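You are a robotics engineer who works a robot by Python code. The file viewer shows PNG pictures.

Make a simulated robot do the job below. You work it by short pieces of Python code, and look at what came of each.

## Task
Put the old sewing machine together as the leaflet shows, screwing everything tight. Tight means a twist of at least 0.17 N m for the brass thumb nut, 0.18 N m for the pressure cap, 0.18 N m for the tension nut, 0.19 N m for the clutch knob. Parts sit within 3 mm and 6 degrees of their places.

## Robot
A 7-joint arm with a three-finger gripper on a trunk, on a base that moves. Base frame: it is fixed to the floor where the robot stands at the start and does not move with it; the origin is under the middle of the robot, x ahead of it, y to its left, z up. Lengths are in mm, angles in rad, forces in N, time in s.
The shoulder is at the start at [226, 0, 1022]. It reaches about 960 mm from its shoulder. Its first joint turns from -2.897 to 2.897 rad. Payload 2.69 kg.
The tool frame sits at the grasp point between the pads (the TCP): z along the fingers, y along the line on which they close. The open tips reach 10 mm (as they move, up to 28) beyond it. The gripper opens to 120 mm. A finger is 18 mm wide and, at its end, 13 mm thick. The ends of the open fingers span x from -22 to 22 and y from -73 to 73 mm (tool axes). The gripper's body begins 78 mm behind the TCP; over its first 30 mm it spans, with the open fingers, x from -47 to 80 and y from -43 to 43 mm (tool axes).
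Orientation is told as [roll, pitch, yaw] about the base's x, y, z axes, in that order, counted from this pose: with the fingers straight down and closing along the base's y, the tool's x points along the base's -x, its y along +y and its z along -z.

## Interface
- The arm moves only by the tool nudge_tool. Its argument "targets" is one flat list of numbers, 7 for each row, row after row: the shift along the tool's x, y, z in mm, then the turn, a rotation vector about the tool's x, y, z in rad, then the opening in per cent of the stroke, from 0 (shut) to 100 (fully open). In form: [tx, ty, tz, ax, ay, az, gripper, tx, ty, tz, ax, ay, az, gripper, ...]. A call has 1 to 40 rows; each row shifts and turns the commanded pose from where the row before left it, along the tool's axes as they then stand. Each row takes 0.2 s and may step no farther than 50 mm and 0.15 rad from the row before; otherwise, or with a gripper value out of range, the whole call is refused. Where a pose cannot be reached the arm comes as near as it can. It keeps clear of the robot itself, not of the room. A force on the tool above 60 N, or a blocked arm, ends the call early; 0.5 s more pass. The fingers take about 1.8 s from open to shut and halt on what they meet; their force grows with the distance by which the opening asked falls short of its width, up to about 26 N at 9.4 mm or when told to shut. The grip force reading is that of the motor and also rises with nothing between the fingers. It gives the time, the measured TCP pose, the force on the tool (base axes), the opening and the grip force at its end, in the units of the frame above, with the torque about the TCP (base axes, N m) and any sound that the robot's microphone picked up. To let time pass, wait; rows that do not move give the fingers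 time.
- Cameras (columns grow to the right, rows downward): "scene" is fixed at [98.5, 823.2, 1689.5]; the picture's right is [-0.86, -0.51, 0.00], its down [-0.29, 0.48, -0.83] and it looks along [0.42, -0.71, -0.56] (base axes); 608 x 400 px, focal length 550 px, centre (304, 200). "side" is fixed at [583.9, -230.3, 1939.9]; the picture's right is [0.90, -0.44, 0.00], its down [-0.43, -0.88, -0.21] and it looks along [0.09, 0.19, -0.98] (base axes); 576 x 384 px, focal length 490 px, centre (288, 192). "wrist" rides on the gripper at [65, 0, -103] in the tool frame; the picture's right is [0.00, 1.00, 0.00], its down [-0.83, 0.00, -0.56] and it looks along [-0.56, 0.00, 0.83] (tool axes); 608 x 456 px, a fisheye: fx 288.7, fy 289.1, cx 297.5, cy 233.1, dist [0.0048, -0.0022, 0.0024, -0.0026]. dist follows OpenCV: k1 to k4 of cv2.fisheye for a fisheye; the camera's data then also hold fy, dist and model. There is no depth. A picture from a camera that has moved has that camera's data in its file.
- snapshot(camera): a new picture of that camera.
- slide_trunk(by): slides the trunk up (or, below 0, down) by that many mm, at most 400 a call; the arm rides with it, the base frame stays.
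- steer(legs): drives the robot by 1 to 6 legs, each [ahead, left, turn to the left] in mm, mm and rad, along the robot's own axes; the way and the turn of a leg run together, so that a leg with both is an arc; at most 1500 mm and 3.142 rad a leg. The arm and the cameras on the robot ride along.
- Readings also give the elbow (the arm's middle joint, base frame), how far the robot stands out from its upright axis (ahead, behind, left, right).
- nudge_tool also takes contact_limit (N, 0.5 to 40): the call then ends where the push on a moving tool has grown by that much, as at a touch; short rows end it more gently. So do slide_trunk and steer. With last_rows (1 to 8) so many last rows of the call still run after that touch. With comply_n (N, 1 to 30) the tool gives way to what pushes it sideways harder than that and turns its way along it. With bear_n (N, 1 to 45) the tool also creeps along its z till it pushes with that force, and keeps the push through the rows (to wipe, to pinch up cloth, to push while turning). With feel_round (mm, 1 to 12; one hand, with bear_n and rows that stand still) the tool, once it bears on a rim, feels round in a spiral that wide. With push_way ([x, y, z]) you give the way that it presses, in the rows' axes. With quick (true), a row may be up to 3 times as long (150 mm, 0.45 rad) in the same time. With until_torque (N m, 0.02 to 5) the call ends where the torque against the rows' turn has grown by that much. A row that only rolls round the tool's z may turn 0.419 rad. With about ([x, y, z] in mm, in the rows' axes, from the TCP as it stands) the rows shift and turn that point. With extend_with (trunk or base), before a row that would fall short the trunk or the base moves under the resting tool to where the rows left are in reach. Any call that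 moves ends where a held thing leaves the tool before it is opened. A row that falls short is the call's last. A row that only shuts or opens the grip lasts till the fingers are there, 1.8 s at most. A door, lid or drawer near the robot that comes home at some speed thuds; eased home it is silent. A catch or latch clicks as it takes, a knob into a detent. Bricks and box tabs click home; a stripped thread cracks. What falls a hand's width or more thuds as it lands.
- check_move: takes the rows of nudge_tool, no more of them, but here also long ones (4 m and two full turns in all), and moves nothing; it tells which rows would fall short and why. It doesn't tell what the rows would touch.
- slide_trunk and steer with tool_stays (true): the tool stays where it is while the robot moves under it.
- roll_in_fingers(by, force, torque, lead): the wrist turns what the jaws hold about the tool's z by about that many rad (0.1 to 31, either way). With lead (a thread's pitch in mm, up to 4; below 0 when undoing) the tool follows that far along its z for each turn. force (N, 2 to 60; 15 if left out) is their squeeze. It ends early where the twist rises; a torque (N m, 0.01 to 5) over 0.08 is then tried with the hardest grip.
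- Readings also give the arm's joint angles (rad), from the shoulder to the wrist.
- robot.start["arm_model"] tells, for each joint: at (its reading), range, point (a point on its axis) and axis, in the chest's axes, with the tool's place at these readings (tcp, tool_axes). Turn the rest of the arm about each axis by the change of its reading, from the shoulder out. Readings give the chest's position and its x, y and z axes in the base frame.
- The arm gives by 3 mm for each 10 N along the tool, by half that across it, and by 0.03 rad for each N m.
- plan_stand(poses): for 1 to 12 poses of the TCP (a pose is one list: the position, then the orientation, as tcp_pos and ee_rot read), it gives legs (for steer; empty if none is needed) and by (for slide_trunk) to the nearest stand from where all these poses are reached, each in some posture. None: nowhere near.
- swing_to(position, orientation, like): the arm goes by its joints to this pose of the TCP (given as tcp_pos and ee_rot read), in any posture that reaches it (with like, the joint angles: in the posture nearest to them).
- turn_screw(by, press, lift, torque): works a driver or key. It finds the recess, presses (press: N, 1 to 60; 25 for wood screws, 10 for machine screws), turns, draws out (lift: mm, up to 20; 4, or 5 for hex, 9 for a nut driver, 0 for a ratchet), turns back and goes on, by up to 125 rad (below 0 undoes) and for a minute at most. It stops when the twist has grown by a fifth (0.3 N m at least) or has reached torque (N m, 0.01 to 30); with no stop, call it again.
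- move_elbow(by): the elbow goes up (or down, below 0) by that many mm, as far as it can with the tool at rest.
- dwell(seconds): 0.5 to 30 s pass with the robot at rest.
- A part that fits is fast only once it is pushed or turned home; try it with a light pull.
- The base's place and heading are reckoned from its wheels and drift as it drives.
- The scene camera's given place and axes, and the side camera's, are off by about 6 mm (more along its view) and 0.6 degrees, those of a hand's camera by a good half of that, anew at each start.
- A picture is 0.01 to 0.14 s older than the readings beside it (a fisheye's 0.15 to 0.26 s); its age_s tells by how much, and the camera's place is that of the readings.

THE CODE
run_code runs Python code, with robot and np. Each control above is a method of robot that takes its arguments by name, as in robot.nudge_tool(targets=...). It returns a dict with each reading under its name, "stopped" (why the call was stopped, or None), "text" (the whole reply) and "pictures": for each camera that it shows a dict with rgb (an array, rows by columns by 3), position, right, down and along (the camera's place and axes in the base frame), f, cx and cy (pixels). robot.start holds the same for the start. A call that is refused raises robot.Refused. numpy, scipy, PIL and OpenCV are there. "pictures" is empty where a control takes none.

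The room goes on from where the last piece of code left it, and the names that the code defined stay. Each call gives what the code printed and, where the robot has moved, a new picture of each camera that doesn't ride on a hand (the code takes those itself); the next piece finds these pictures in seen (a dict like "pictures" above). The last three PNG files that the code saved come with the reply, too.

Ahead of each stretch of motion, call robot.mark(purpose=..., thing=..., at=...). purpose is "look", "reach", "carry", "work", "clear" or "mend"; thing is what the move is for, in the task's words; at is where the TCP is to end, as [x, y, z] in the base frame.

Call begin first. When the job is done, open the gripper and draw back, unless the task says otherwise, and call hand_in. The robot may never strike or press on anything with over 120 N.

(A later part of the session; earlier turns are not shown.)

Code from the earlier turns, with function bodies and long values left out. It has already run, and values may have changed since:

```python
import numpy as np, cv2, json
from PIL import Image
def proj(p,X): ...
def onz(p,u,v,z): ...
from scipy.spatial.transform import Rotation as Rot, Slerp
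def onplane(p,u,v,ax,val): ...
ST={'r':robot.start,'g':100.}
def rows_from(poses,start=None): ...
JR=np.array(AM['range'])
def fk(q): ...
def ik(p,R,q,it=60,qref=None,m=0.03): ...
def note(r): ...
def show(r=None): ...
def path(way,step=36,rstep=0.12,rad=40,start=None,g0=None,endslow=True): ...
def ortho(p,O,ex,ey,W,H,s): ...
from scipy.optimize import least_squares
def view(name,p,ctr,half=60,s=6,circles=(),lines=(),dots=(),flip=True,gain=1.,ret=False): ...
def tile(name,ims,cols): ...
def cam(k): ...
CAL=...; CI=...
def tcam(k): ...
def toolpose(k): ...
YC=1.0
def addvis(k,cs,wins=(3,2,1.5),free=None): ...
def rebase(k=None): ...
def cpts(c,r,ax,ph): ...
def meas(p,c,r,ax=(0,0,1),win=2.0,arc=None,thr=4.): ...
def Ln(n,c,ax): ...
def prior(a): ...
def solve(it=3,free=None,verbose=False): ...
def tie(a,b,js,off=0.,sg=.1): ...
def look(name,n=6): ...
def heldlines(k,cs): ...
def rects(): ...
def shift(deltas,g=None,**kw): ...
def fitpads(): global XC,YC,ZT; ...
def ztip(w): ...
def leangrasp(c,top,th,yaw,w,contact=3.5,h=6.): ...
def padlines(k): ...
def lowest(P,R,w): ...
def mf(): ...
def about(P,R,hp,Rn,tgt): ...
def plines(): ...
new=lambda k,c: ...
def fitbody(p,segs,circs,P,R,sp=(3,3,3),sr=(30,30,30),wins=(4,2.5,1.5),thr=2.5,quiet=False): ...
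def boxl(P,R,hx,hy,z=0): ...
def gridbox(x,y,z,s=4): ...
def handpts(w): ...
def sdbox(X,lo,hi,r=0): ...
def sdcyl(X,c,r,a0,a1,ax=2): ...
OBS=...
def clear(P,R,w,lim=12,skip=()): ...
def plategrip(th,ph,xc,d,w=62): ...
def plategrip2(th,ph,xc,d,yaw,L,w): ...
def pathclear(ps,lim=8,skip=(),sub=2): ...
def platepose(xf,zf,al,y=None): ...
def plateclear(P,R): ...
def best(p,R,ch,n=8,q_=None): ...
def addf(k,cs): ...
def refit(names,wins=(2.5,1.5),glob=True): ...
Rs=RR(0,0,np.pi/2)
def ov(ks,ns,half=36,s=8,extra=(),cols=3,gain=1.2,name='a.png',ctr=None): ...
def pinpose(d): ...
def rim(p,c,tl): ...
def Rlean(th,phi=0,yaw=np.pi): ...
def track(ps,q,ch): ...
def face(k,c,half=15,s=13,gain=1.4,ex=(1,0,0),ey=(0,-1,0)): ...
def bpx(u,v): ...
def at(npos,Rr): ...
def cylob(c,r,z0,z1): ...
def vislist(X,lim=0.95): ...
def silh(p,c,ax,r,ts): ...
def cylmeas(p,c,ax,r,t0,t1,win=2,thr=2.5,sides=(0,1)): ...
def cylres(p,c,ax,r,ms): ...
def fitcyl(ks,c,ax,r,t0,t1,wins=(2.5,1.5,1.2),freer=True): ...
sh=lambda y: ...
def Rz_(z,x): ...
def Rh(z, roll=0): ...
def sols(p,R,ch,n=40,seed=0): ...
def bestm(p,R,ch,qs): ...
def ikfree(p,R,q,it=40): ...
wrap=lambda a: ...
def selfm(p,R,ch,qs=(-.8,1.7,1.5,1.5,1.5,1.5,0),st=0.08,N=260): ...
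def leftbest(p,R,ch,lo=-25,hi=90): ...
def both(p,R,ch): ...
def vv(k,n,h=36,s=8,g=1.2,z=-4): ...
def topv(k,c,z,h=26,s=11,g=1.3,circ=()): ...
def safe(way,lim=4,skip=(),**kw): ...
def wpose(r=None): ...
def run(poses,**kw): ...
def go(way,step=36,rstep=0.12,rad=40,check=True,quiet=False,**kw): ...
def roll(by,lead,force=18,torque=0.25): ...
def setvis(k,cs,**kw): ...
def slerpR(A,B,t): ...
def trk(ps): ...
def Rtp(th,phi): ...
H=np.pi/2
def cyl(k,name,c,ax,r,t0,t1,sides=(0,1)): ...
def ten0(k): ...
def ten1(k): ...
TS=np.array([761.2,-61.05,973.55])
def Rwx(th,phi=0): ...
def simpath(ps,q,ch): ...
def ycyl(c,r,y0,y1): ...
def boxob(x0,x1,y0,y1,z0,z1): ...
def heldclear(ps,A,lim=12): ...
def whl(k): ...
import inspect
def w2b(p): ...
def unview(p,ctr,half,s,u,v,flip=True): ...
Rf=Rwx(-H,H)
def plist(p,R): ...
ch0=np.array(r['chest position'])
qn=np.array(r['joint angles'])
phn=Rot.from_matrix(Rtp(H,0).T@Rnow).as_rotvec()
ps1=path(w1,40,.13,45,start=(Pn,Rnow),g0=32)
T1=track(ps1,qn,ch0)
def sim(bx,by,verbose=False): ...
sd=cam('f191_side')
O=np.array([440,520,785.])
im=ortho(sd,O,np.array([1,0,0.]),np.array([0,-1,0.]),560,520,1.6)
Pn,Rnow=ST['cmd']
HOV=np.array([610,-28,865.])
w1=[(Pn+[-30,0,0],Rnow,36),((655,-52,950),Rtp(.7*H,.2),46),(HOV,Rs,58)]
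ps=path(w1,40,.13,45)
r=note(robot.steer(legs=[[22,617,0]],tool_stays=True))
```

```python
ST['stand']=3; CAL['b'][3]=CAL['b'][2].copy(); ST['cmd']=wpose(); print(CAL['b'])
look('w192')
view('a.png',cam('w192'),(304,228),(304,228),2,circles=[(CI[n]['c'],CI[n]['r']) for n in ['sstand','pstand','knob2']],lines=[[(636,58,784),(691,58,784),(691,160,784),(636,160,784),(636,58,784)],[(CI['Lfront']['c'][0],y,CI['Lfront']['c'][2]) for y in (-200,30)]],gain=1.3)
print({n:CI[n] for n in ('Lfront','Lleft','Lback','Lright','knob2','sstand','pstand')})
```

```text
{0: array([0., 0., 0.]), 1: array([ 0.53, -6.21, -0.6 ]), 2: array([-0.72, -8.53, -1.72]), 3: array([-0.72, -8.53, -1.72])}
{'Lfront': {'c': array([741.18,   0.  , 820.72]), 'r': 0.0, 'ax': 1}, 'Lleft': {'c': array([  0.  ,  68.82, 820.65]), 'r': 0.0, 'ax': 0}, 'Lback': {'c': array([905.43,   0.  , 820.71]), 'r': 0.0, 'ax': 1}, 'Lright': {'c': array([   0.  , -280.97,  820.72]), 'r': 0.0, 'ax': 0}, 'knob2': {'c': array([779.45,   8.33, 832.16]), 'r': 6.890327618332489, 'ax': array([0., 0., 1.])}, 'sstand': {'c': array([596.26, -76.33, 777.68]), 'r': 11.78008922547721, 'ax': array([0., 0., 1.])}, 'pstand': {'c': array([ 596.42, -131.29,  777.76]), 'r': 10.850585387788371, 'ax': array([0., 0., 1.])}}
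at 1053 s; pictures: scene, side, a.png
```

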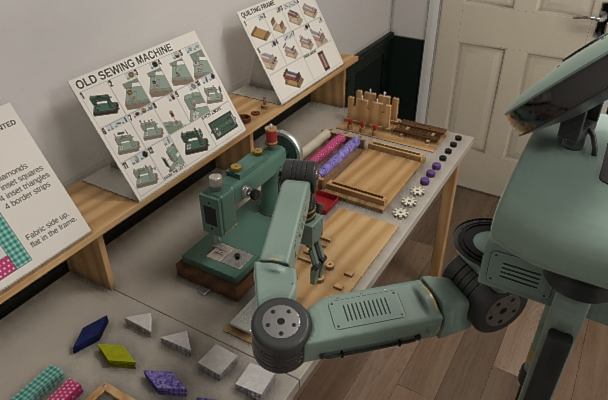

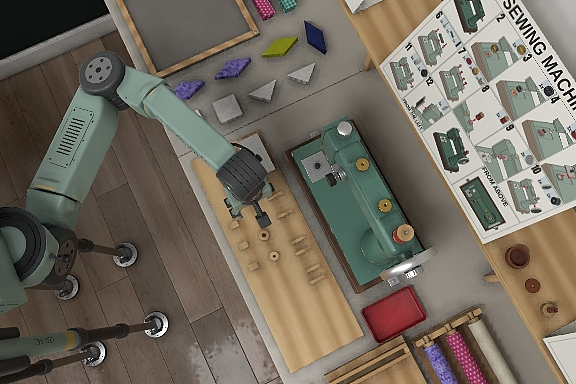

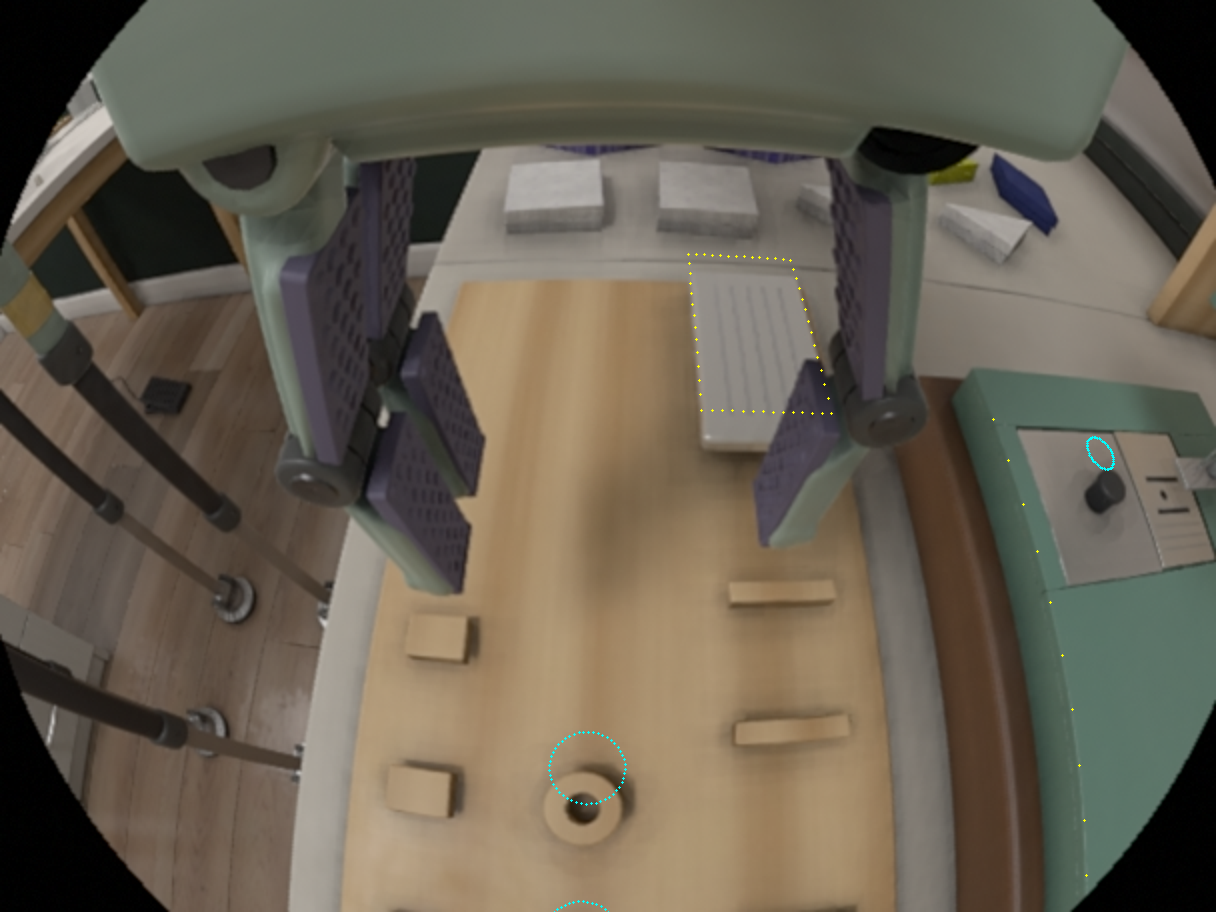

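```python
q=cam('w192')
for n,(u,v) in dict(sstand=(583,808),knob2=(1108,486)).items():
    print(n,CI[n]['c']-onz(q,607-(u+.5)/2+.5,455-(v+.5)/2+.5,CI[n]['c'][2]))
CAL['b'][3]=np.array([0.5,4.0,-1.7])
feats=['sstand','knob2',('Lfront',(-90,62)),('Lleft',(748,860))]
addvis('w192',feats,wins=(6,5,3,2),free=lambda a:a==('b',3)); print(CAL['b'][3])
addvis('w192',feats,wins=(2,1.5),free=lambda a:a in(('b',3),('d','w192'))); print(CAL['b'][3])
print(toolpose('w192'),wpose())
view('a.png',cam('w192'),(304,228),(304,228),2,circles=[(CI[n]['c'],CI[n]['r']) for n in ['sstand','pstand','knob2']],lines=[[(636,58,784),(691,58,784),(691,160,784),(636,160,784),(636,58,784)],[(741.18,y,820.7) for y in (-200,68.8)],[(x,68.8,820.7) for x in (741,905)]],gain=1.3)
```

```text
sstand [ 0.73 13.26  0.  ]
knob2 [ 3.28 13.99  0.  ]
w192 d [0. 0. 0. 0. 0. 0.] [('sstand', 55, 0.19), ('knob2', 22, 0.35), ('Lfront', 40, 0.18), ('Lleft', 40, 0.21)]
[0.19 4.99 0.24]
w192 d [ 0.    0.01 -0.18 -0.82  0.86  0.02] [('sstand', 55, 0.15), ('knob2', 20, 0.13), ('Lfront', 40, 0.08), ('Lleft', 40, 0.12)]
[0.53 5.26 0.9 ]
(array([604.8 ,  -5.25, 866.24]), array([[ 0.01, -1.  ,  0.  ],
       [-1.  , -0.01,  0.  ],
       [-0.  , -0.  , -1.  ]])) (array([605.35,  -5.37, 866.8 ]), array([[ 0.01, -1.  ,  0.  ],
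       [-1.  , -0.01,  0.  ],
       [-0.  , -0.  , -1.  ]]))
at 1053 s; pictures: a.png
```

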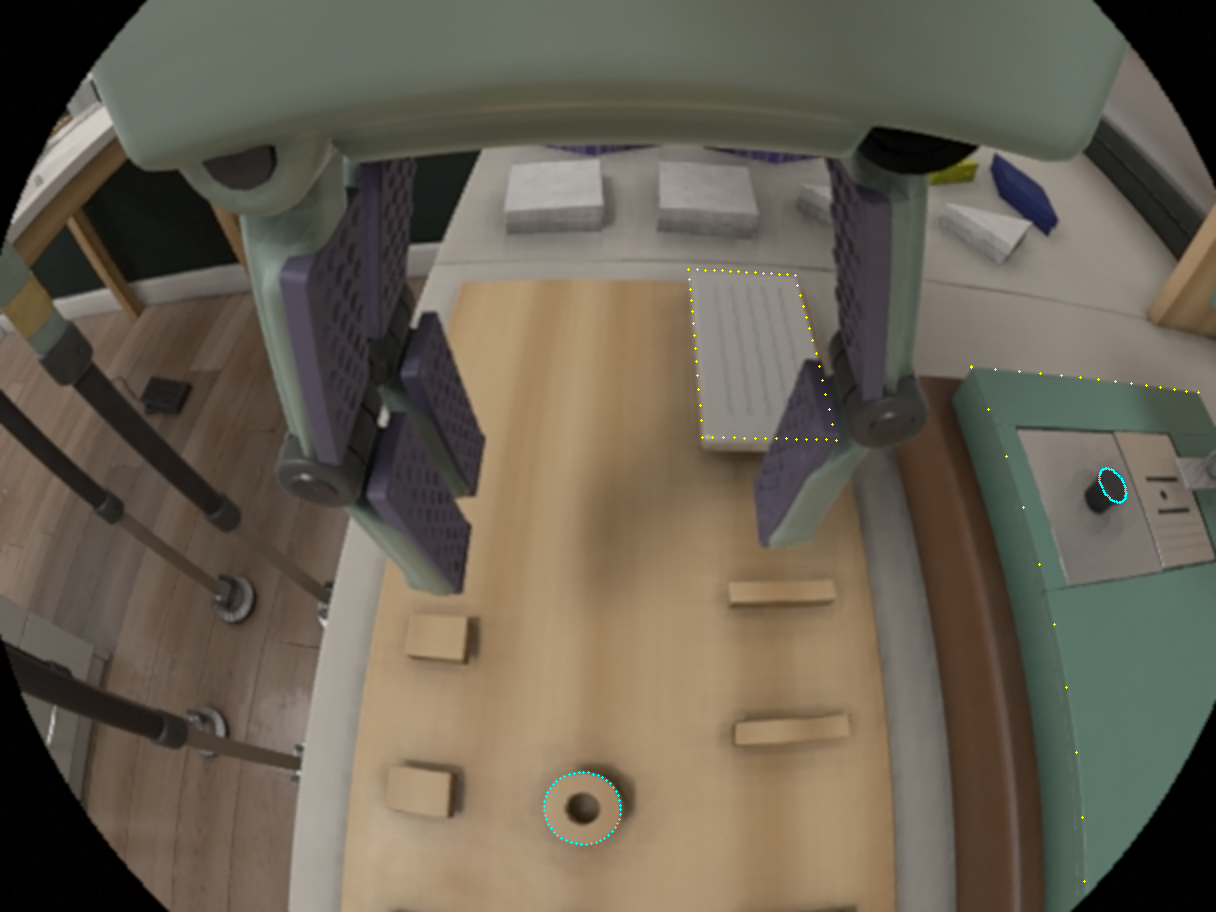

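```python
rebase('w192')
safe([((660,100,852),Rs,58),((663.5,109,836),Rs,58)],step=36,rad=25)
look('w193')
P,R=setvis('w193',[('Lfront',(20,62)),('Lleft',(748,880))])
view('a.png',cam('w193'),(304,228),(304,228),2,lines=[[(636,58,784),(691,58,784),(691,160,784),(636,160,784),(636,58,784)],[(741.18,y,820.7) for y in (-200,68.8)],[(x,68.8,820.7) for x in (741,905)]],gain=1.3)
```

```text
t 1054.7 tcp [663.7, 103.7, 835.3] rot [-0.001, -0.002, 1.575] F [-0.5, -0.5, -0.2] T [-0.02, -0.03, 0.0] w 68.8 gf 0.0 stop None
   q [-1.073, 1.592, 1.461, 1.927, 1.513, 1.669, 0.719] elb [401.3, 347.4, 1035.2] chest [100.9, 44.9, 1022.9]
    ["joints allow a turn about the tool's z of: [2.269, -3.665]"]
   world [664.04 108.89 835.3 ] err [ 0.54 -0.11 -0.7 ] [ 2.   -0.99  5.1 ]
w193 d [ 0.21 -0.8  -0.03 -0.75  0.23 -1.84] [('Lfront', 40, 0.12), ('Lleft', 29, 0.11)]
  tool [664.   108.6  834.93] rot err [ 2.78 -0.34  3.71]
at 1055 s; pictures: scene, side, a.png
```

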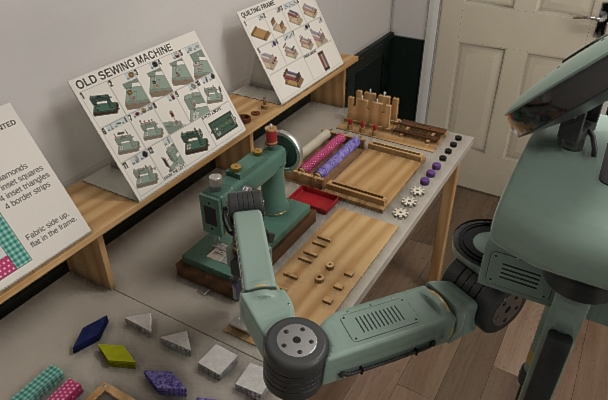

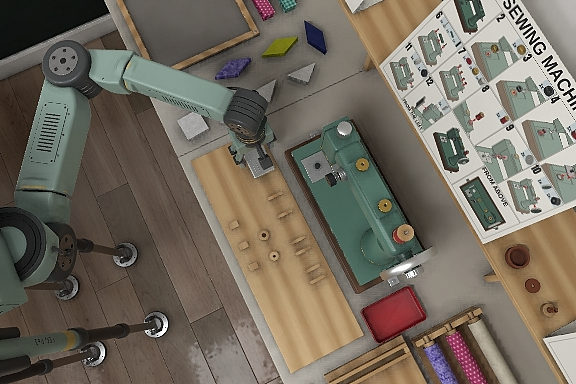

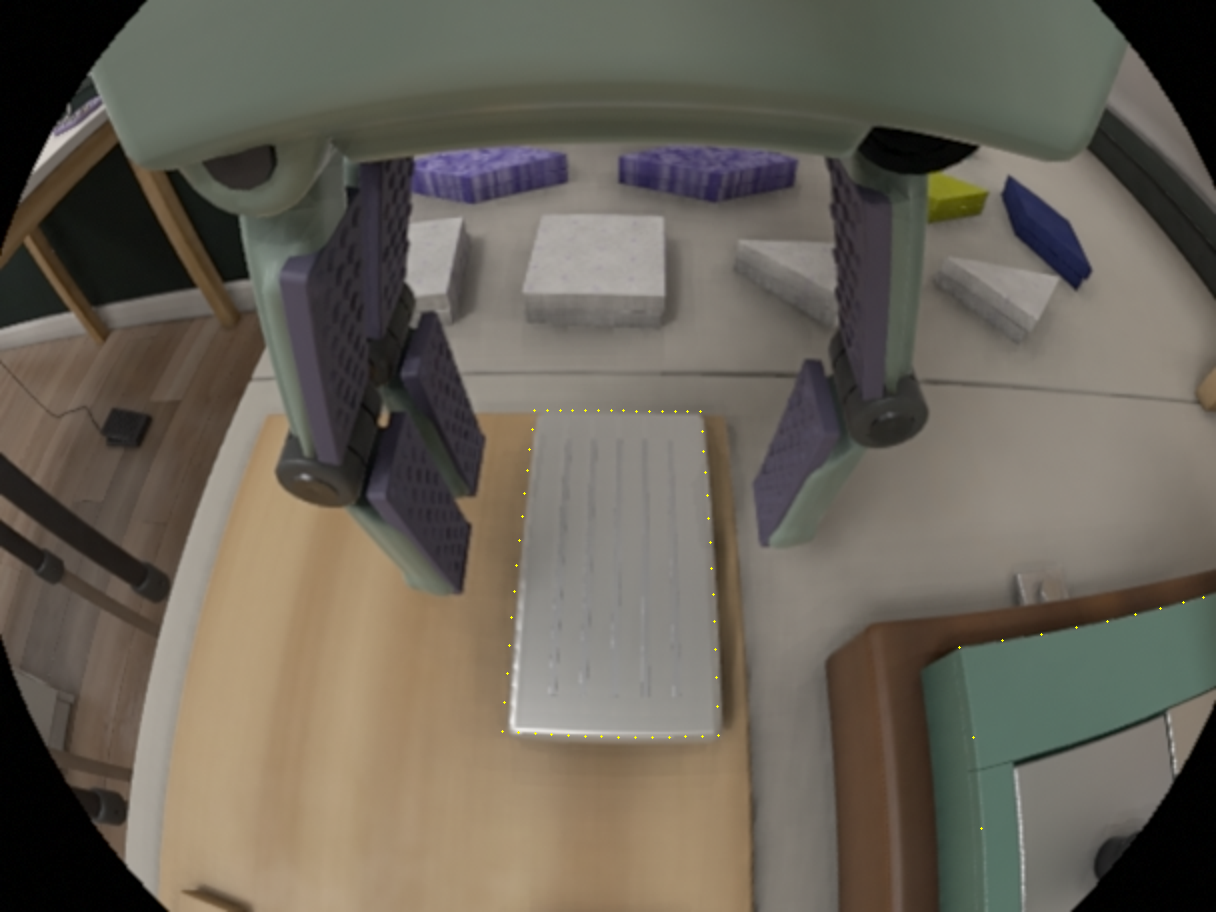

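```python
from scipy.ndimage import map_coordinates, gaussian_filter
def edge_at(p,uv,n,win,thr=3.):
    im=p.get('_f')
    if im is None: im=np.asarray(p['rgb'],float)
    ts=np.arange(-win-1,win+1.01,.25); t2=np.c_[-n[:,1],n[:,0]]
    prof=0
    for o in (-1,0,1):
        pts=uv[:,None,:]+ts[None,:,None]*n[:,None,:]+o*t2[:,None,:]
        prof=prof+np.stack([map_coordinates(im[:,:,c],[pts[...,1],pts[...,0]],order=1,mode='nearest') for c in range(3)],-1)/3
    g=np.linalg.norm(prof[:,8:]-prof[:,:-8],axis=2)/2; tt=ts[4:-4]
    i=np.argmax(g,1); ok=(i>0)&(i<len(tt)-1)&(g.max(1)>thr)
    off=np.zeros(len(uv))
    for j in np.where(ok)[0]:
        w=np.clip(g[j]-.7*g[j,i[j]],0,None); lo=i[j]; hi=i[j]
        while lo>0 and w[lo-1]>0: lo-=1
        while hi<len(tt)-1 and w[hi+1]>0: hi+=1
        off[j]=(w[lo:hi+1]*tt[lo:hi+1]).sum()/w[lo:hi+1].sum()
    H_,W_=im.shape[:2]; ok&=(uv[:,0]>4)&(uv[:,0]<W_-5)&(uv[:,1]>4)&(uv[:,1]<H_-5)
    return uv+off[:,None]*n,ok
def boxsil(p,c,Rb,a,b,h,rho,side,ts):
    """rounded box, local x half a, y half b, z from -h to 0; side: 0 +x,1 -x,2 +y,3 -y; ts in -1..1"""
    C_=Rb.T@(p['position']-c); i=side//2; j=1-i; s=1 if side%2==0 else -1; hs=(a,b)
    cu=s*C_[i]; cz=C_[2]; best=None
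    for z in (-rho,-h+rho):
        d=np.array([hs[i]-rho-cu,z-cz]); L=np.linalg.norm(d); an=np.arctan2(d[0],-d[1])+np.arcsin(rho/L)
        if best is None or an>best[0]: best=(an,np.array([hs[i]-rho,z])+rho*np.array([np.cos(an),np.sin(an)]))
    Q=np.zeros((len(ts),3)); Q[:,i]=s*best[1][0]; Q[:,2]=best[1][1]; Q[:,j]=np.asarray(ts)*(hs[j]-rho-2)
    e=np.eye(3)[j]; return c+Q@Rb.T, Rb@e
def boxmeas(p,c,Rb,dims,side,rng,win,thr=3.):
    ts=np.linspace(rng[0],rng[1],max(4,int((rng[1]-rng[0])*(12 if side<2 else 7))))
    Q,e=boxsil(p,c,Rb,*dims,side,ts); uv=proj(p,Q); t=proj(p,Q+e)-uv; t/=np.linalg.norm(t,axis=1)[:,None]; n=np.c_[-t[:,1],t[:,0]]
    n*=np.sign(((uv-proj(p,c))*n).sum(1))[:,None]
    E,ok=edge_at(p,uv,n,win,thr); return ts[ok],E[ok],n[ok]
def boxres(p,c,Rb,dims,side,m):
    if not len(m[0]): return np.zeros(0)
    Q,e=boxsil(p,c,Rb,*dims,side,m[0]); return ((m[1]-proj(p,Q))*m[2]).sum(1)
def boxdraw(p,c,Rb,dims): return [proj(p,boxsil(p,c,Rb,*dims,s,np.linspace(-1,1,18))[0]) for s in range(4)]
F_=(-1,1)
OBSV={'w193':{0:F_,1:F_,2:F_,3:F_},'w192':{1:F_,3:(-1,-.1),2:F_},'w66':{1:F_,2:F_,3:F_,0:(-.6,1)},'w42':{0:(-1,.3),1:(-1,.3),3:F_},'w103':{3:(-1,.5),1:F_},'w20':{1:F_,3:(-1,.7),0:(-.5,.5)},'w174':{0:F_,1:(-1,0),3:F_},'w172':{0:F_,3:F_}}
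v=np.array([664,109,784,0,27.2,51,9.4,2.])
cams={k:cam(k) for k in OBSV}
def unp(v): return v[:3],Rot.from_rotvec([0,0,v[3]/1000]).as_matrix(),v[4:8]
for win in (3,2,1.5):
    M={(k,s):boxmeas(cams[k],*unp(v),s,rg,win) for k in OBSV for s,rg in OBSV[k].items()}
    f=lambda z:np.concatenate([boxres(cams[k],*unp(z),s,m)*(1 if k=='w193' else .5) for (k,s),m in M.items()]+[[(z[7]-2)*3]])
    s=least_squares(f,v,loss='cauchy',f_scale=.35); v=s.x
print(v)
for (k,s_),m in M.items():
    e=boxres(cams[k],*unp(v),s_,m); print(k,s_,len(e),np.round(np.median(e),2) if len(e) else None, end=' | ')
VP=v.copy()
ims=[view('x',cams[k],v[:3],h,s,gain=1.3,ret=True,dots=boxdraw(cams[k],*unp(v))) for k,h,s in (('w193',105,3),('w66',157,2),('w42',63,5),('w103',63,5),('w20',63,5),('w174',105,3))]
ims=[np.array(Image.fromarray(np.ascontiguousarray(i)).resize((630,630))) for i in ims]
tile('a.png',ims,3)
```

```text
[664.65 108.48 783.96   4.56  27.67  51.26   8.75   1.99]
w193 0 24 -0.2 | w193 1 24 0.38 | w193 2 13 0.02 | w193 3 4 -0.0 | w192 1 24 0.07 | w192 3 6 0.35 | w192 2 14 0.04 | w66 1 20 -0.04 | w66 2 0 None | w66 3 10 -0.53 | w66 0 19 0.74 | w42 0 15 -0.36 | w42 1 15 0.58 | w42 3 14 0.08 | w103 3 10 0.43 | w103 1 24 -0.11 | w20 1 24 -0.3 | w20 3 11 -0.14 | w20 0 12 0.16 | w174 0 14 0.67 | w174 1 12 -0.69 | w174 3 14 0.0 | w172 0 23 0.02 | w172 3 14 0.59 |
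at 1055 s; pictures: a.png
```

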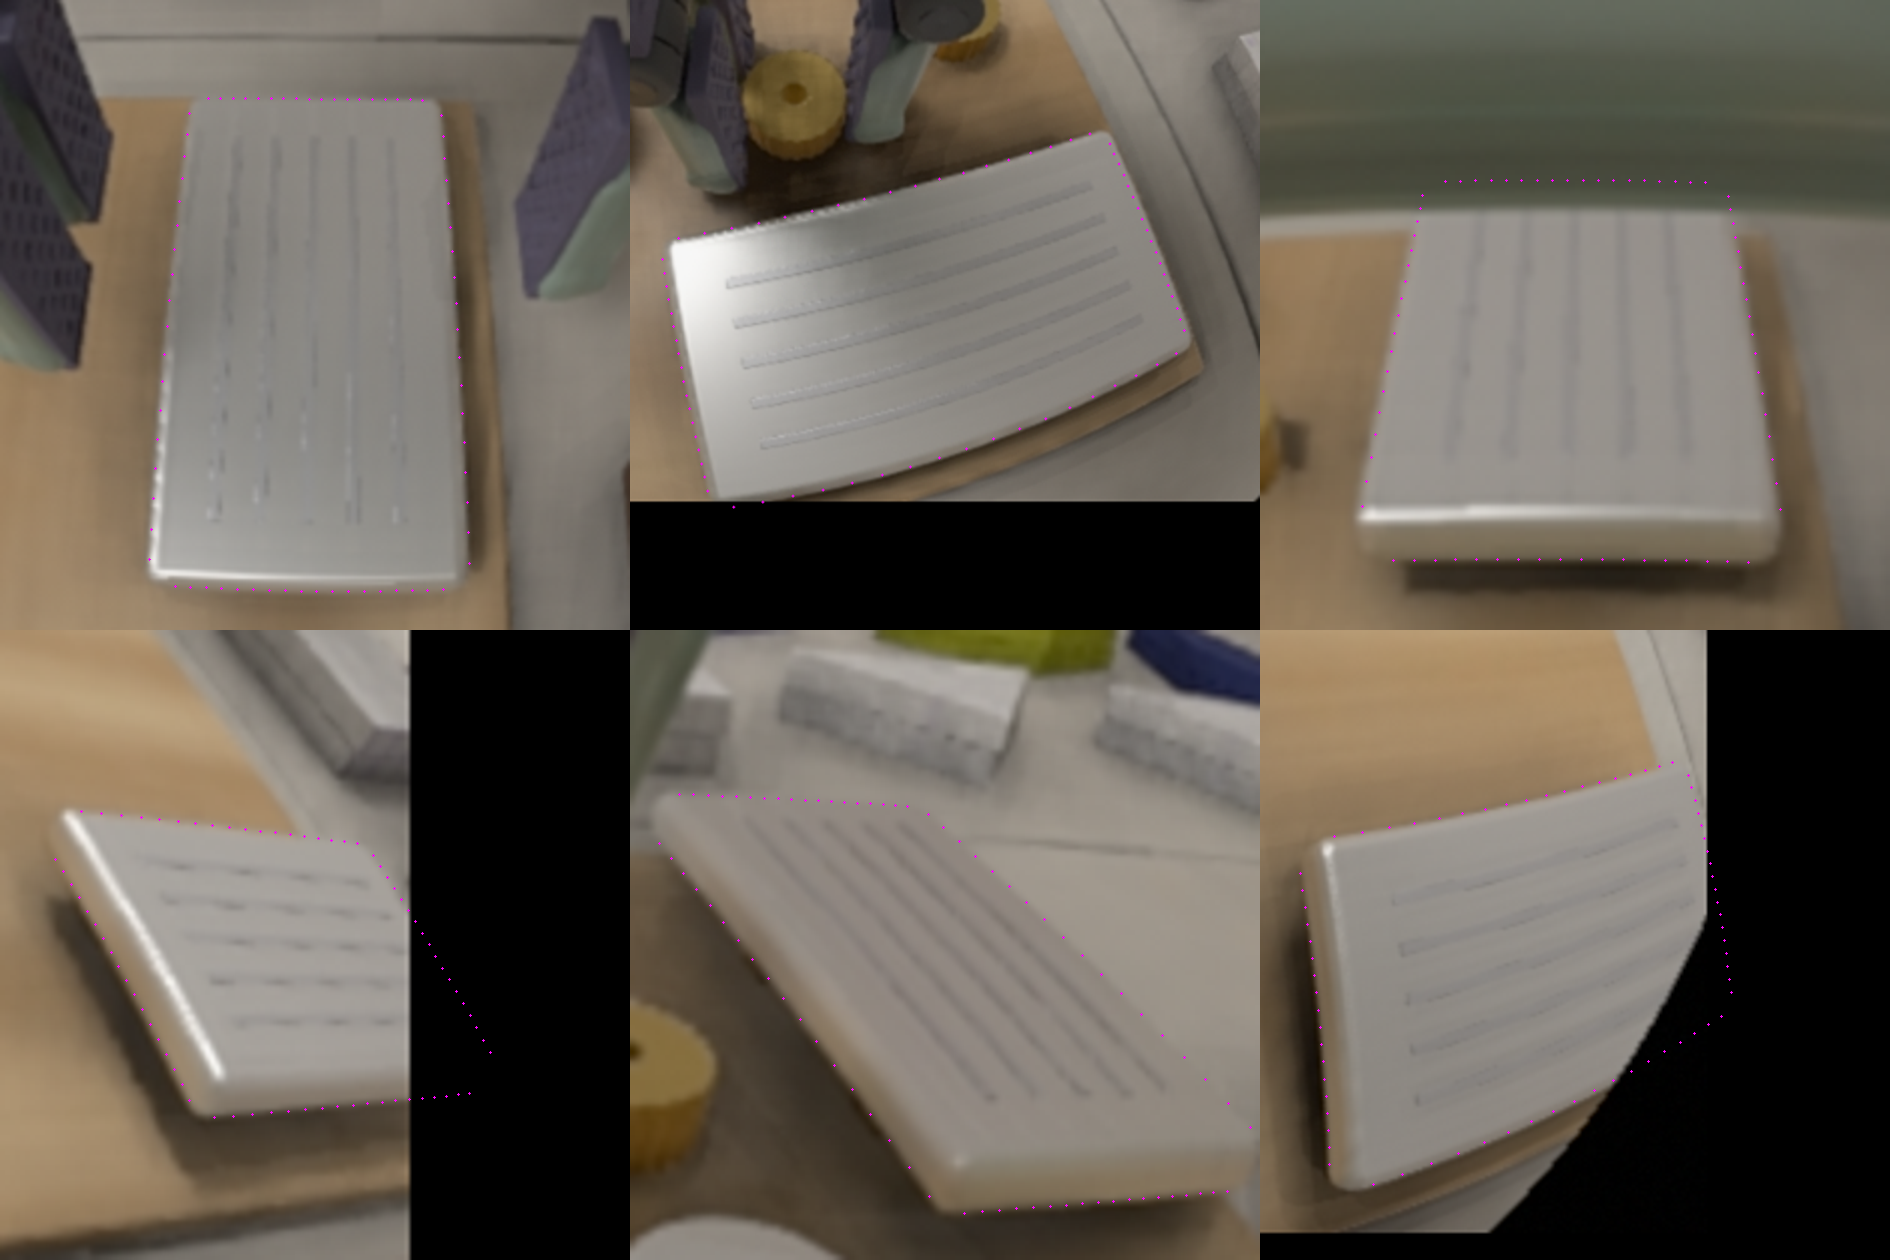

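```python
rebase('w193')
Rg=Rot.from_rotvec([0,0,.004]).as_matrix()@Rs
T=np.array([664.5,108.5,802.1])-Rg@np.array([-.7,.55,0]); print(T)
go([(T+[0,0,12],Rg,56),(T+[0,0,.6],Rg,54)],step=16,rad=8,contact_limit=4)
look('w194')
P,R=setvis('w194',[('Lfront',(25,62)),('Lleft',(748,860))])
DIM=VP[4:8].copy()
def fitplate(k,c,Rb,sides,free=(0,1,2,5),wins=(3,2,1.5),tool=True,thr=3.):
    p=tcam(k) if tool else cam(k); z=np.zeros(6); I=list(free)
    def ps(z): return c+z[:3],Rot.from_rotvec(z[3:]/1000).as_matrix()@Rb
    for win in wins:
        M={s:boxmeas(p,*ps(z),DIM,s,rg,win,thr) for s,rg in sides.items()}
        def f(w):
            y=z.copy(); y[I]=w; return np.concatenate([boxres(p,*ps(y),DIM,s,m) for s,m in M.items()]+[y[3:]/60])
        z[I]=least_squares(f,z[I],loss='cauchy',f_scale=.35).x
    print('  plate',ps(z)[0],'rot',z[3:],[(s,len(m[0]),round(float(np.median(boxres(p,*ps(z),DIM,s,m))),2) if len(m[0]) else None) for s,m in M.items()])
    return ps(z)
c0=R.T@(VP[:3]-P); Rb0=R.T@unp(VP)[1]; print('expected',c0,Rb0)
c1,Rb1=fitplate('w194',c0,Rb0,{0:F_,1:F_,2:F_,3:F_})
view('a.png',tcam('w194'),c1,130,4,gain=1.3,dots=boxdraw(tcam('w194'),c1,Rb1,DIM))
```

```text
[665.05 107.8  802.1 ]
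t 1056.9 tcp [664.3, 102.7, 804.5] rot [-0.001, -0.004, 1.576] F [0.1, -0.4, 0.0] T [0.0, 0.03, 0.01] w 65.5 gf 0.1 stop None
   q [-1.075, 1.557, 1.518, 1.934, 1.567, 1.627, 0.719] elb [399.6, 347.3, 1018.8] chest [100.9, 44.9, 1022.8]
    ["joints allow a turn about the tool's z of: [2.269, -3.665]"]
   world [664.64 107.89 804.5 ] err [-0.41  0.09  1.8 ] [ 4.01 -0.98  2.1 ]
w194 d [-0.1  -0.49 -0.23 -0.5   0.44 -0.91] [('Lfront', 40, 0.08), ('Lleft', 19, 0.07)]
  tool [664.44 107.55 803.87] rot err [3.76 0.55 0.05]
expected [-0.85 -0.22 19.91] [[-0. -1. -0.]
 [-1.  0.  0.]
 [-0.  0. -1.]]
  plate [-0.63  0.12 19.44] rot [0.   0.   2.65] [(0, 24, -0.04), (1, 21, 0.0), (2, 14, 0.08), (3, 13, 0.1)]
at 1057 s; pictures: scene, side, a.png
```

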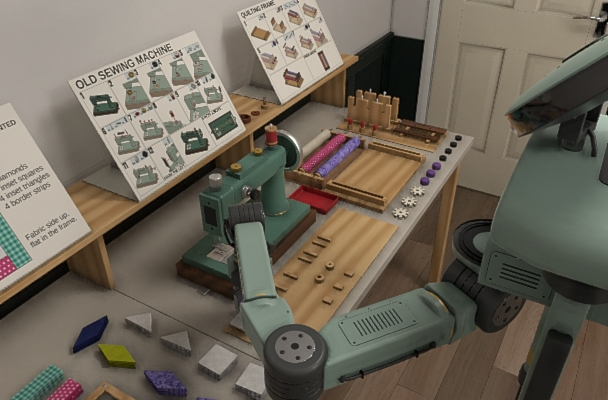

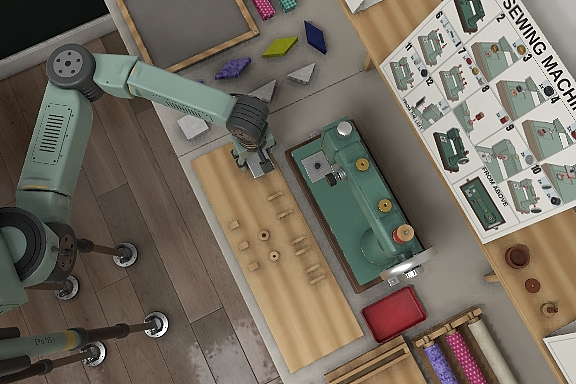

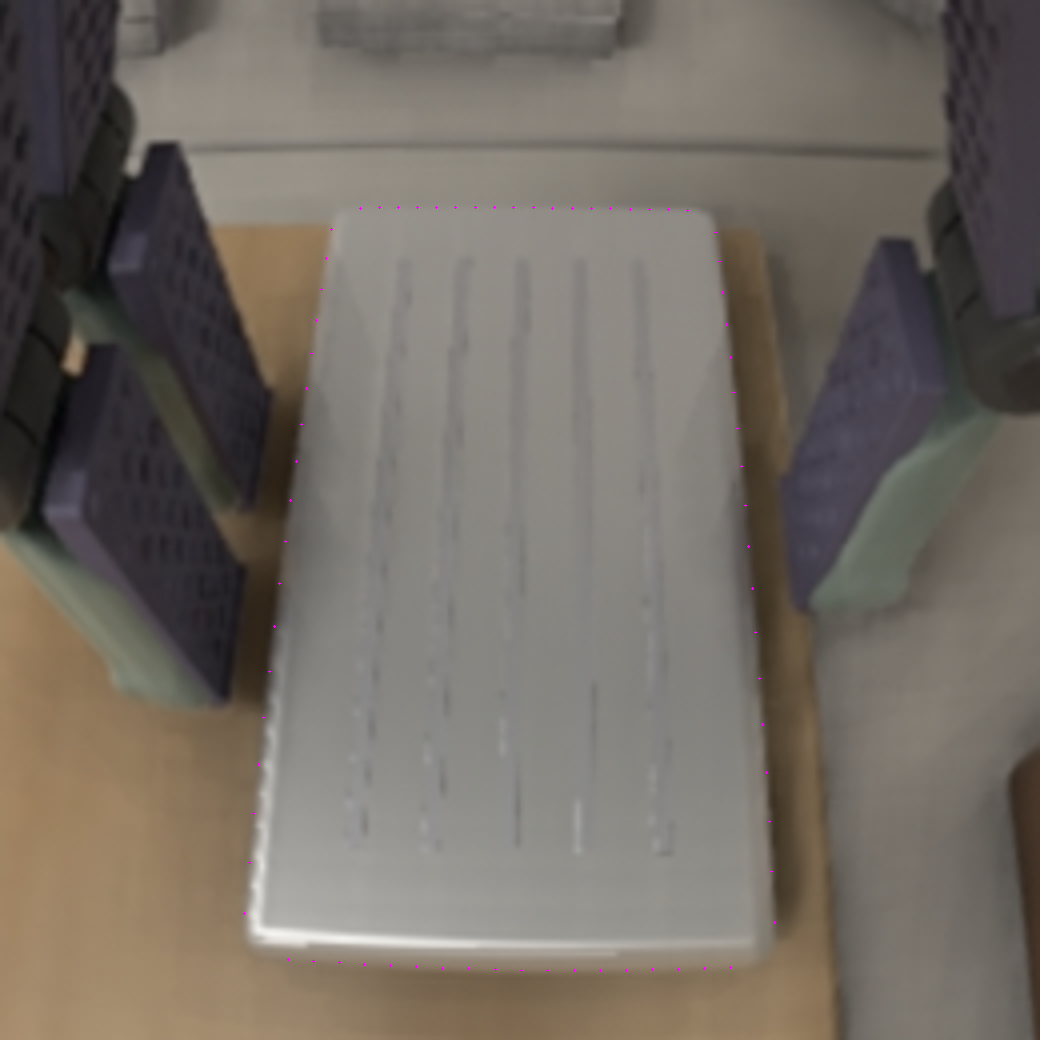

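```python
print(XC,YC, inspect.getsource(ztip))
p=tcam('w194')
for nm,(u,v_),x in (('thumb tip near',(808,607),9),('thumb top near',(926,398),9),('thumb tip far',(781,478),-9),('thumb top far',(878,243),-9),('f1 tip near',(229,700),22),('f1 top near',(82,510),22),('f1 tip far',(246,570),4),('f2 tip near',(251,510),-4),('f2 tip far',(272,392),-22),('f2 top near',(140,266),-4),('f2 top far',(180,146),-22)):
    print(nm,onplane(p,*unview(p,c1,130,4,u,v_),0,x+XC))
view('a.png',p,(0,-35,10),60,8,gain=1.6); view('b.png',p,(0,35,10),80,6,gain=1.6)
```

```text
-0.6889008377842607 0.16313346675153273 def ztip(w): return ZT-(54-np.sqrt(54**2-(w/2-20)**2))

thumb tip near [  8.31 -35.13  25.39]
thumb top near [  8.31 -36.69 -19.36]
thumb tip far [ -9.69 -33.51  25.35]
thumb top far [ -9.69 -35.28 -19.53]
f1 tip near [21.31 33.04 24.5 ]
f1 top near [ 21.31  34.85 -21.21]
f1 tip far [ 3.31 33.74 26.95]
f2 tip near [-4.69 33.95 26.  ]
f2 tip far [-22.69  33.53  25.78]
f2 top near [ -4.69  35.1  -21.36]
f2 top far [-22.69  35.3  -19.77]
at 1057 s; pictures: a.png, b.png
```

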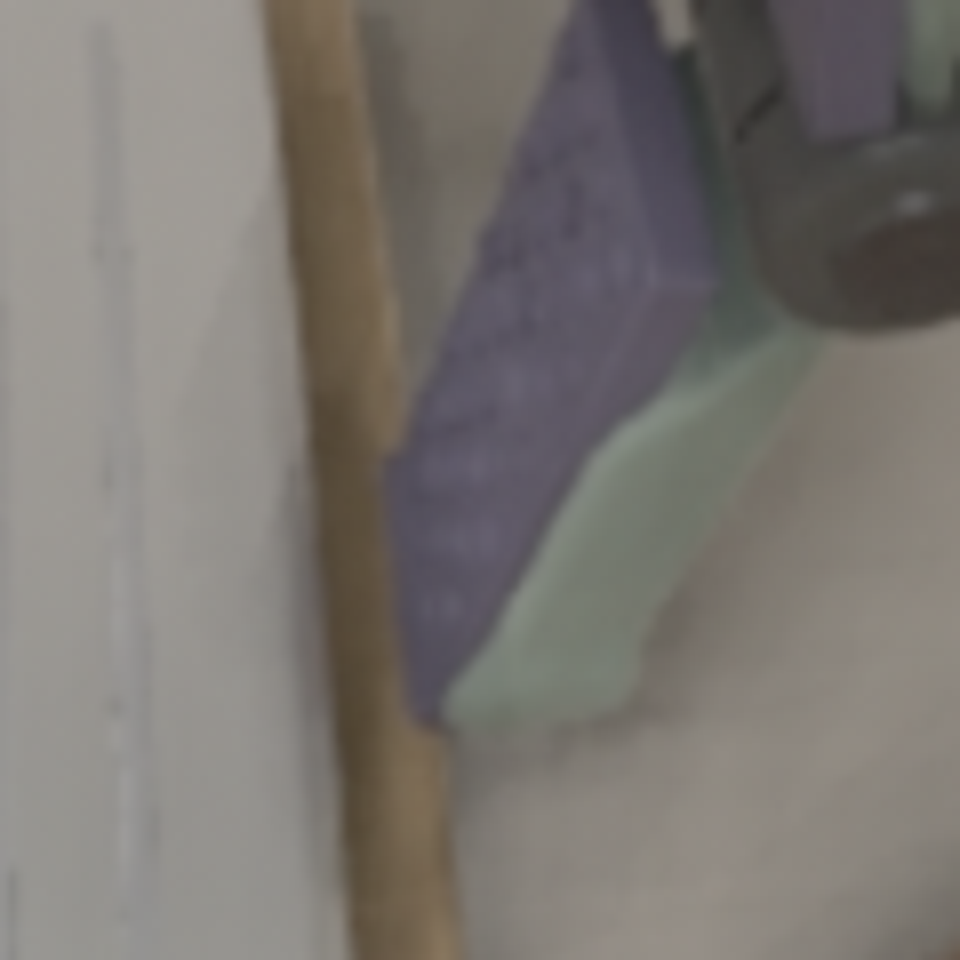

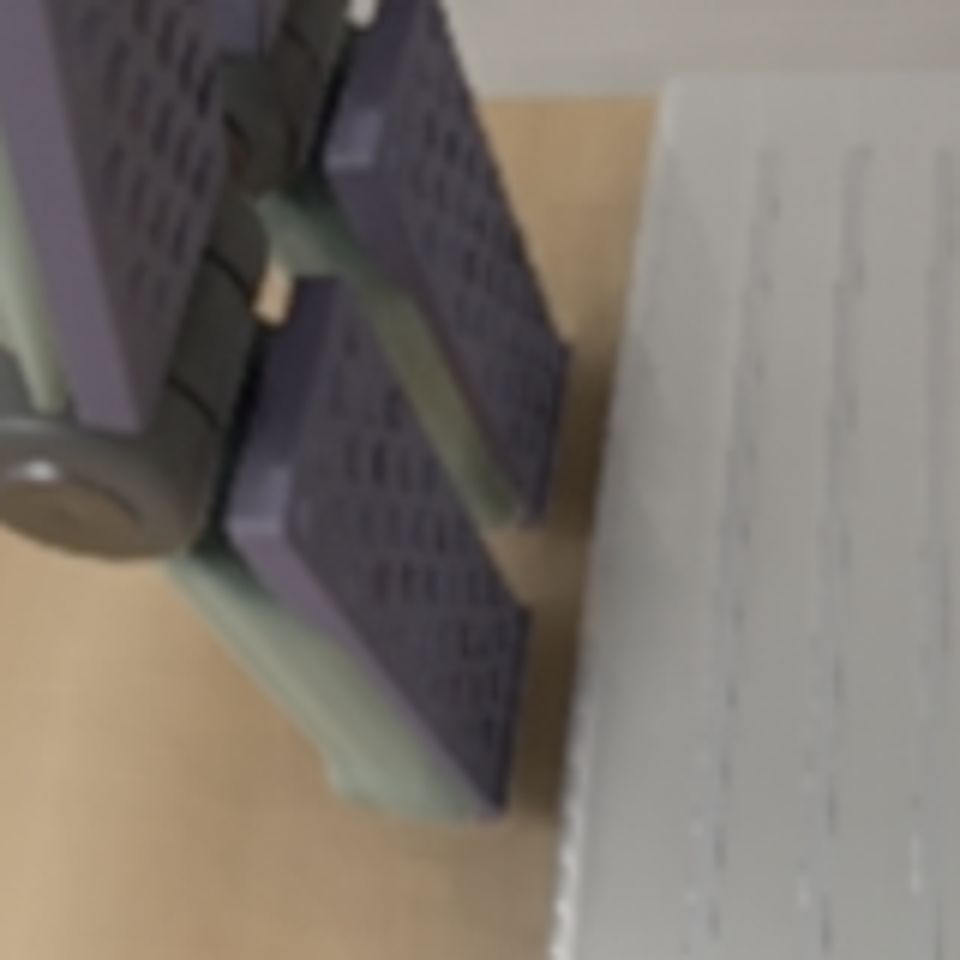

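```python
rebase('w194'); P,R=ST['cmd']
T=P+[0,0,-1.5]
run([(T,Rg,50)]); 
r=run([(T,Rg,0),(T,Rg,0),(T,Rg,0)]); show(r)
robot.mark(purpose='carry',thing='face plate',at=w2b((823.4,64.5,950)))
r=shift([(0,0,2),(0,0,3)])
note(robot.dwell(seconds=0.5)); look('w195'); show()
P,R=setvis('w195',[('Lfront',(25,62)),('Lleft',(748,860))])
c2,Rb2=fitplate('w195',c1+[0,0,-1.4],Rb1,{0:(-1,-.45),1:(-1,-.55),2:F_,3:F_})
view('a.png',tcam('w195'),c2,130,4,gain=1.3,dots=boxdraw(tcam('w195'),c2,Rb2,DIM))
```

```text
t 1059.3 tcp [664.3, 103.3, 803.0] rot [-0.004, 0.005, 1.573] F [0.7, 0.4, -0.1] T [0.0, -0.01, 0.03] w 56.0 gf 25.5 stop None
   q [-1.08, 1.552, 1.52, 1.937, 1.571, 1.62, 0.721] elb [398.7, 346.8, 1015.2] chest [100.9, 44.9, 1022.8]
    ['mean force: [-0.26, 0.18, 0.17]', "joints allow a turn about the tool's z of: [2.269, -3.665]"]
t 1060.3 tcp [664.8, 100.8, 806.5] rot [-0.004, 0.005, 1.573] F [-1.2, 0.4, -0.2] T [0.0, 0.01, 0.0] w 56.0 gf 24.9 stop None
   q [-1.077, 1.557, 1.511, 1.936, 1.562, 1.625, 0.719] elb [398.9, 345.0, 1022.5] chest [100.9, 44.9, 1022.8]
    ["joints allow a turn about the tool's z of: [2.269, -3.665]"]
t 1061.3 tcp [664.8, 100.8, 806.5] rot [-0.004, 0.005, 1.573] F [1.2, 0.9, -0.1] T [0.02, -0.01, -0.01] w 56.0 gf 25.7 stop None
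   q [-1.077, 1.557, 1.511, 1.936, 1.562, 1.625, 0.719] elb [398.9, 345.0, 1022.5] chest [101.0, 44.9, 1022.8]
    ['mean force: [0.02, -0.2, -0.89]']
w195 d [-0.1   0.17 -0.04 -0.06  0.26 -0.38] [('Lfront', 40, 0.09), ('Lleft', 21, 0.09)]
  tool [664.92 106.74 806.56] rot err [-4.92 -3.61 -0.57]
  plate [-0.52 -0.89 17.05] rot [ 0.    0.   -1.62] [(0, 0, None), (1, 5, 0.03), (2, 14, -0.01), (3, 13, 0.0)]
at 1061 s; pictures: scene, side, a.png
```

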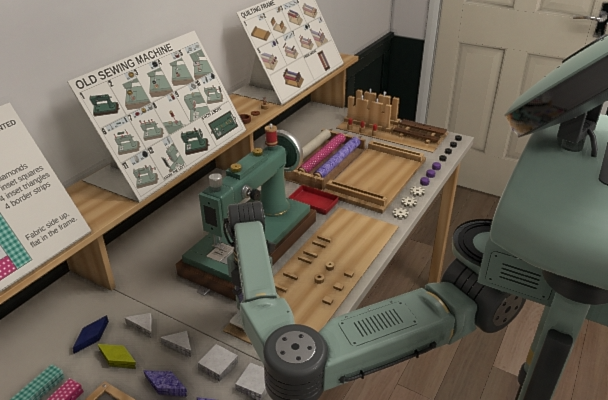

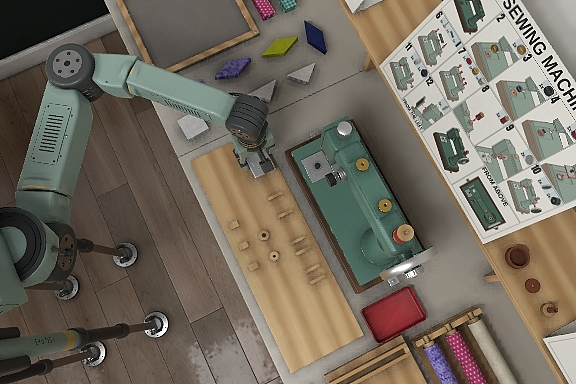

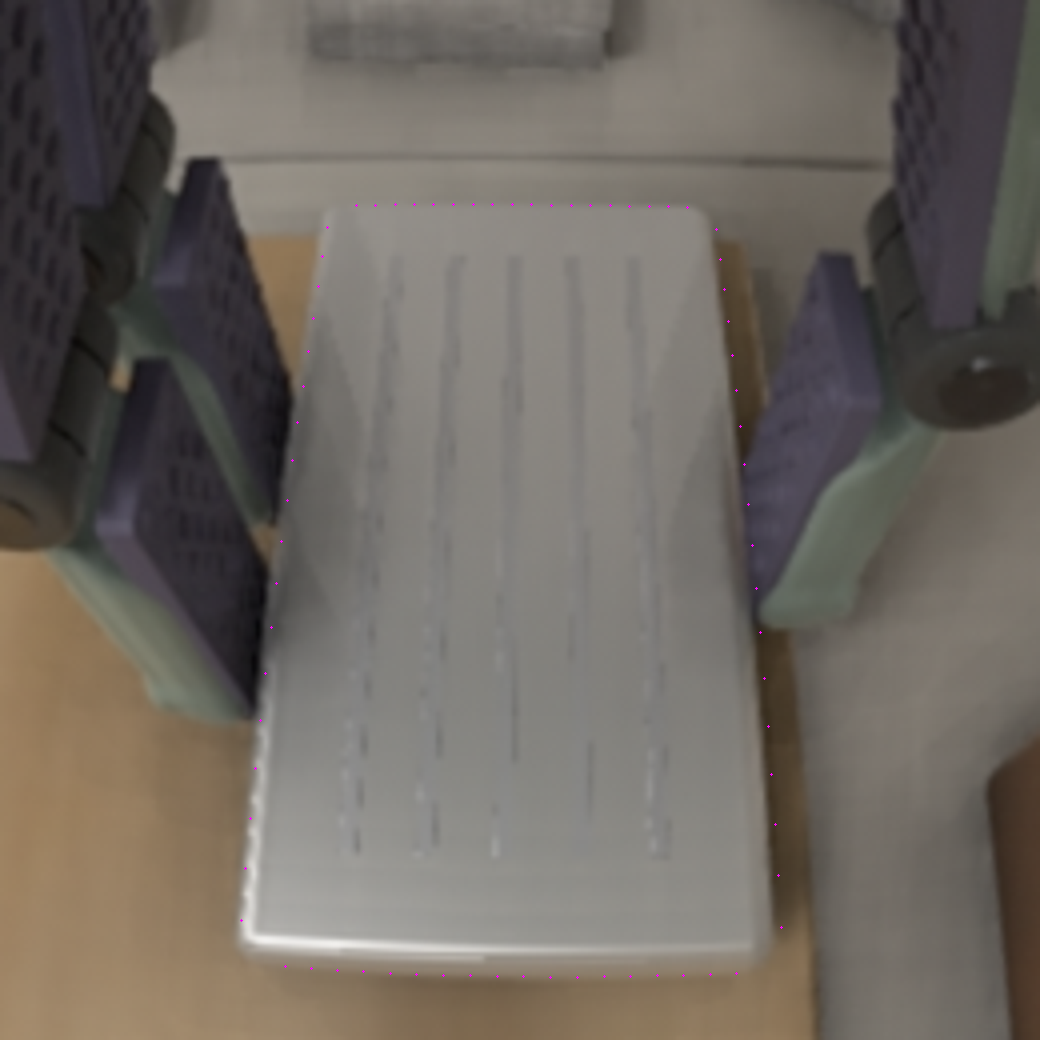

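```python
c2,Rb2=fitplate('w195',np.array([-.6,.5,17.6]),Rb1,{0:F_,1:F_,2:F_,3:F_},wins=(1.5,1.2))
c3,Rb3=fitplate('w195',c2,Rb2,{0:F_,1:F_,2:F_,3:F_},wins=(1.5,1.2),free=range(6))
fitplate('w194',c1,Rb1,{0:F_,1:F_,2:F_,3:F_},wins=(1.5,1.2),free=range(6))
print(Rb2)
view('a.png',tcam('w195'),c2,110,6,gain=1.3,dots=boxdraw(tcam('w195'),c2,Rb2,DIM))
```

```text
plate [-0.52  0.03 17.05] rot [ 0.    0.   -0.68] [(0, 24, -0.0), (1, 16, 0.01), (2, 13, -0.01), (3, 12, 0.02)]
  plate [-0.51  0.03 17.15] rot [ 1.47 -2.35 -0.53] [(0, 24, 0.02), (1, 17, 0.03), (2, 13, -0.03), (3, 12, 0.01)]
  plate [-0.58  0.07 19.99] rot [  2.19 -13.33  -2.93] [(0, 24, 0.05), (1, 24, 0.11), (2, 14, -0.03), (3, 13, -0.05)]
[[ 0. -1. -0.]
 [-1. -0.  0.]
 [-0.  0. -1.]]
at 1061 s; pictures: a.png
```

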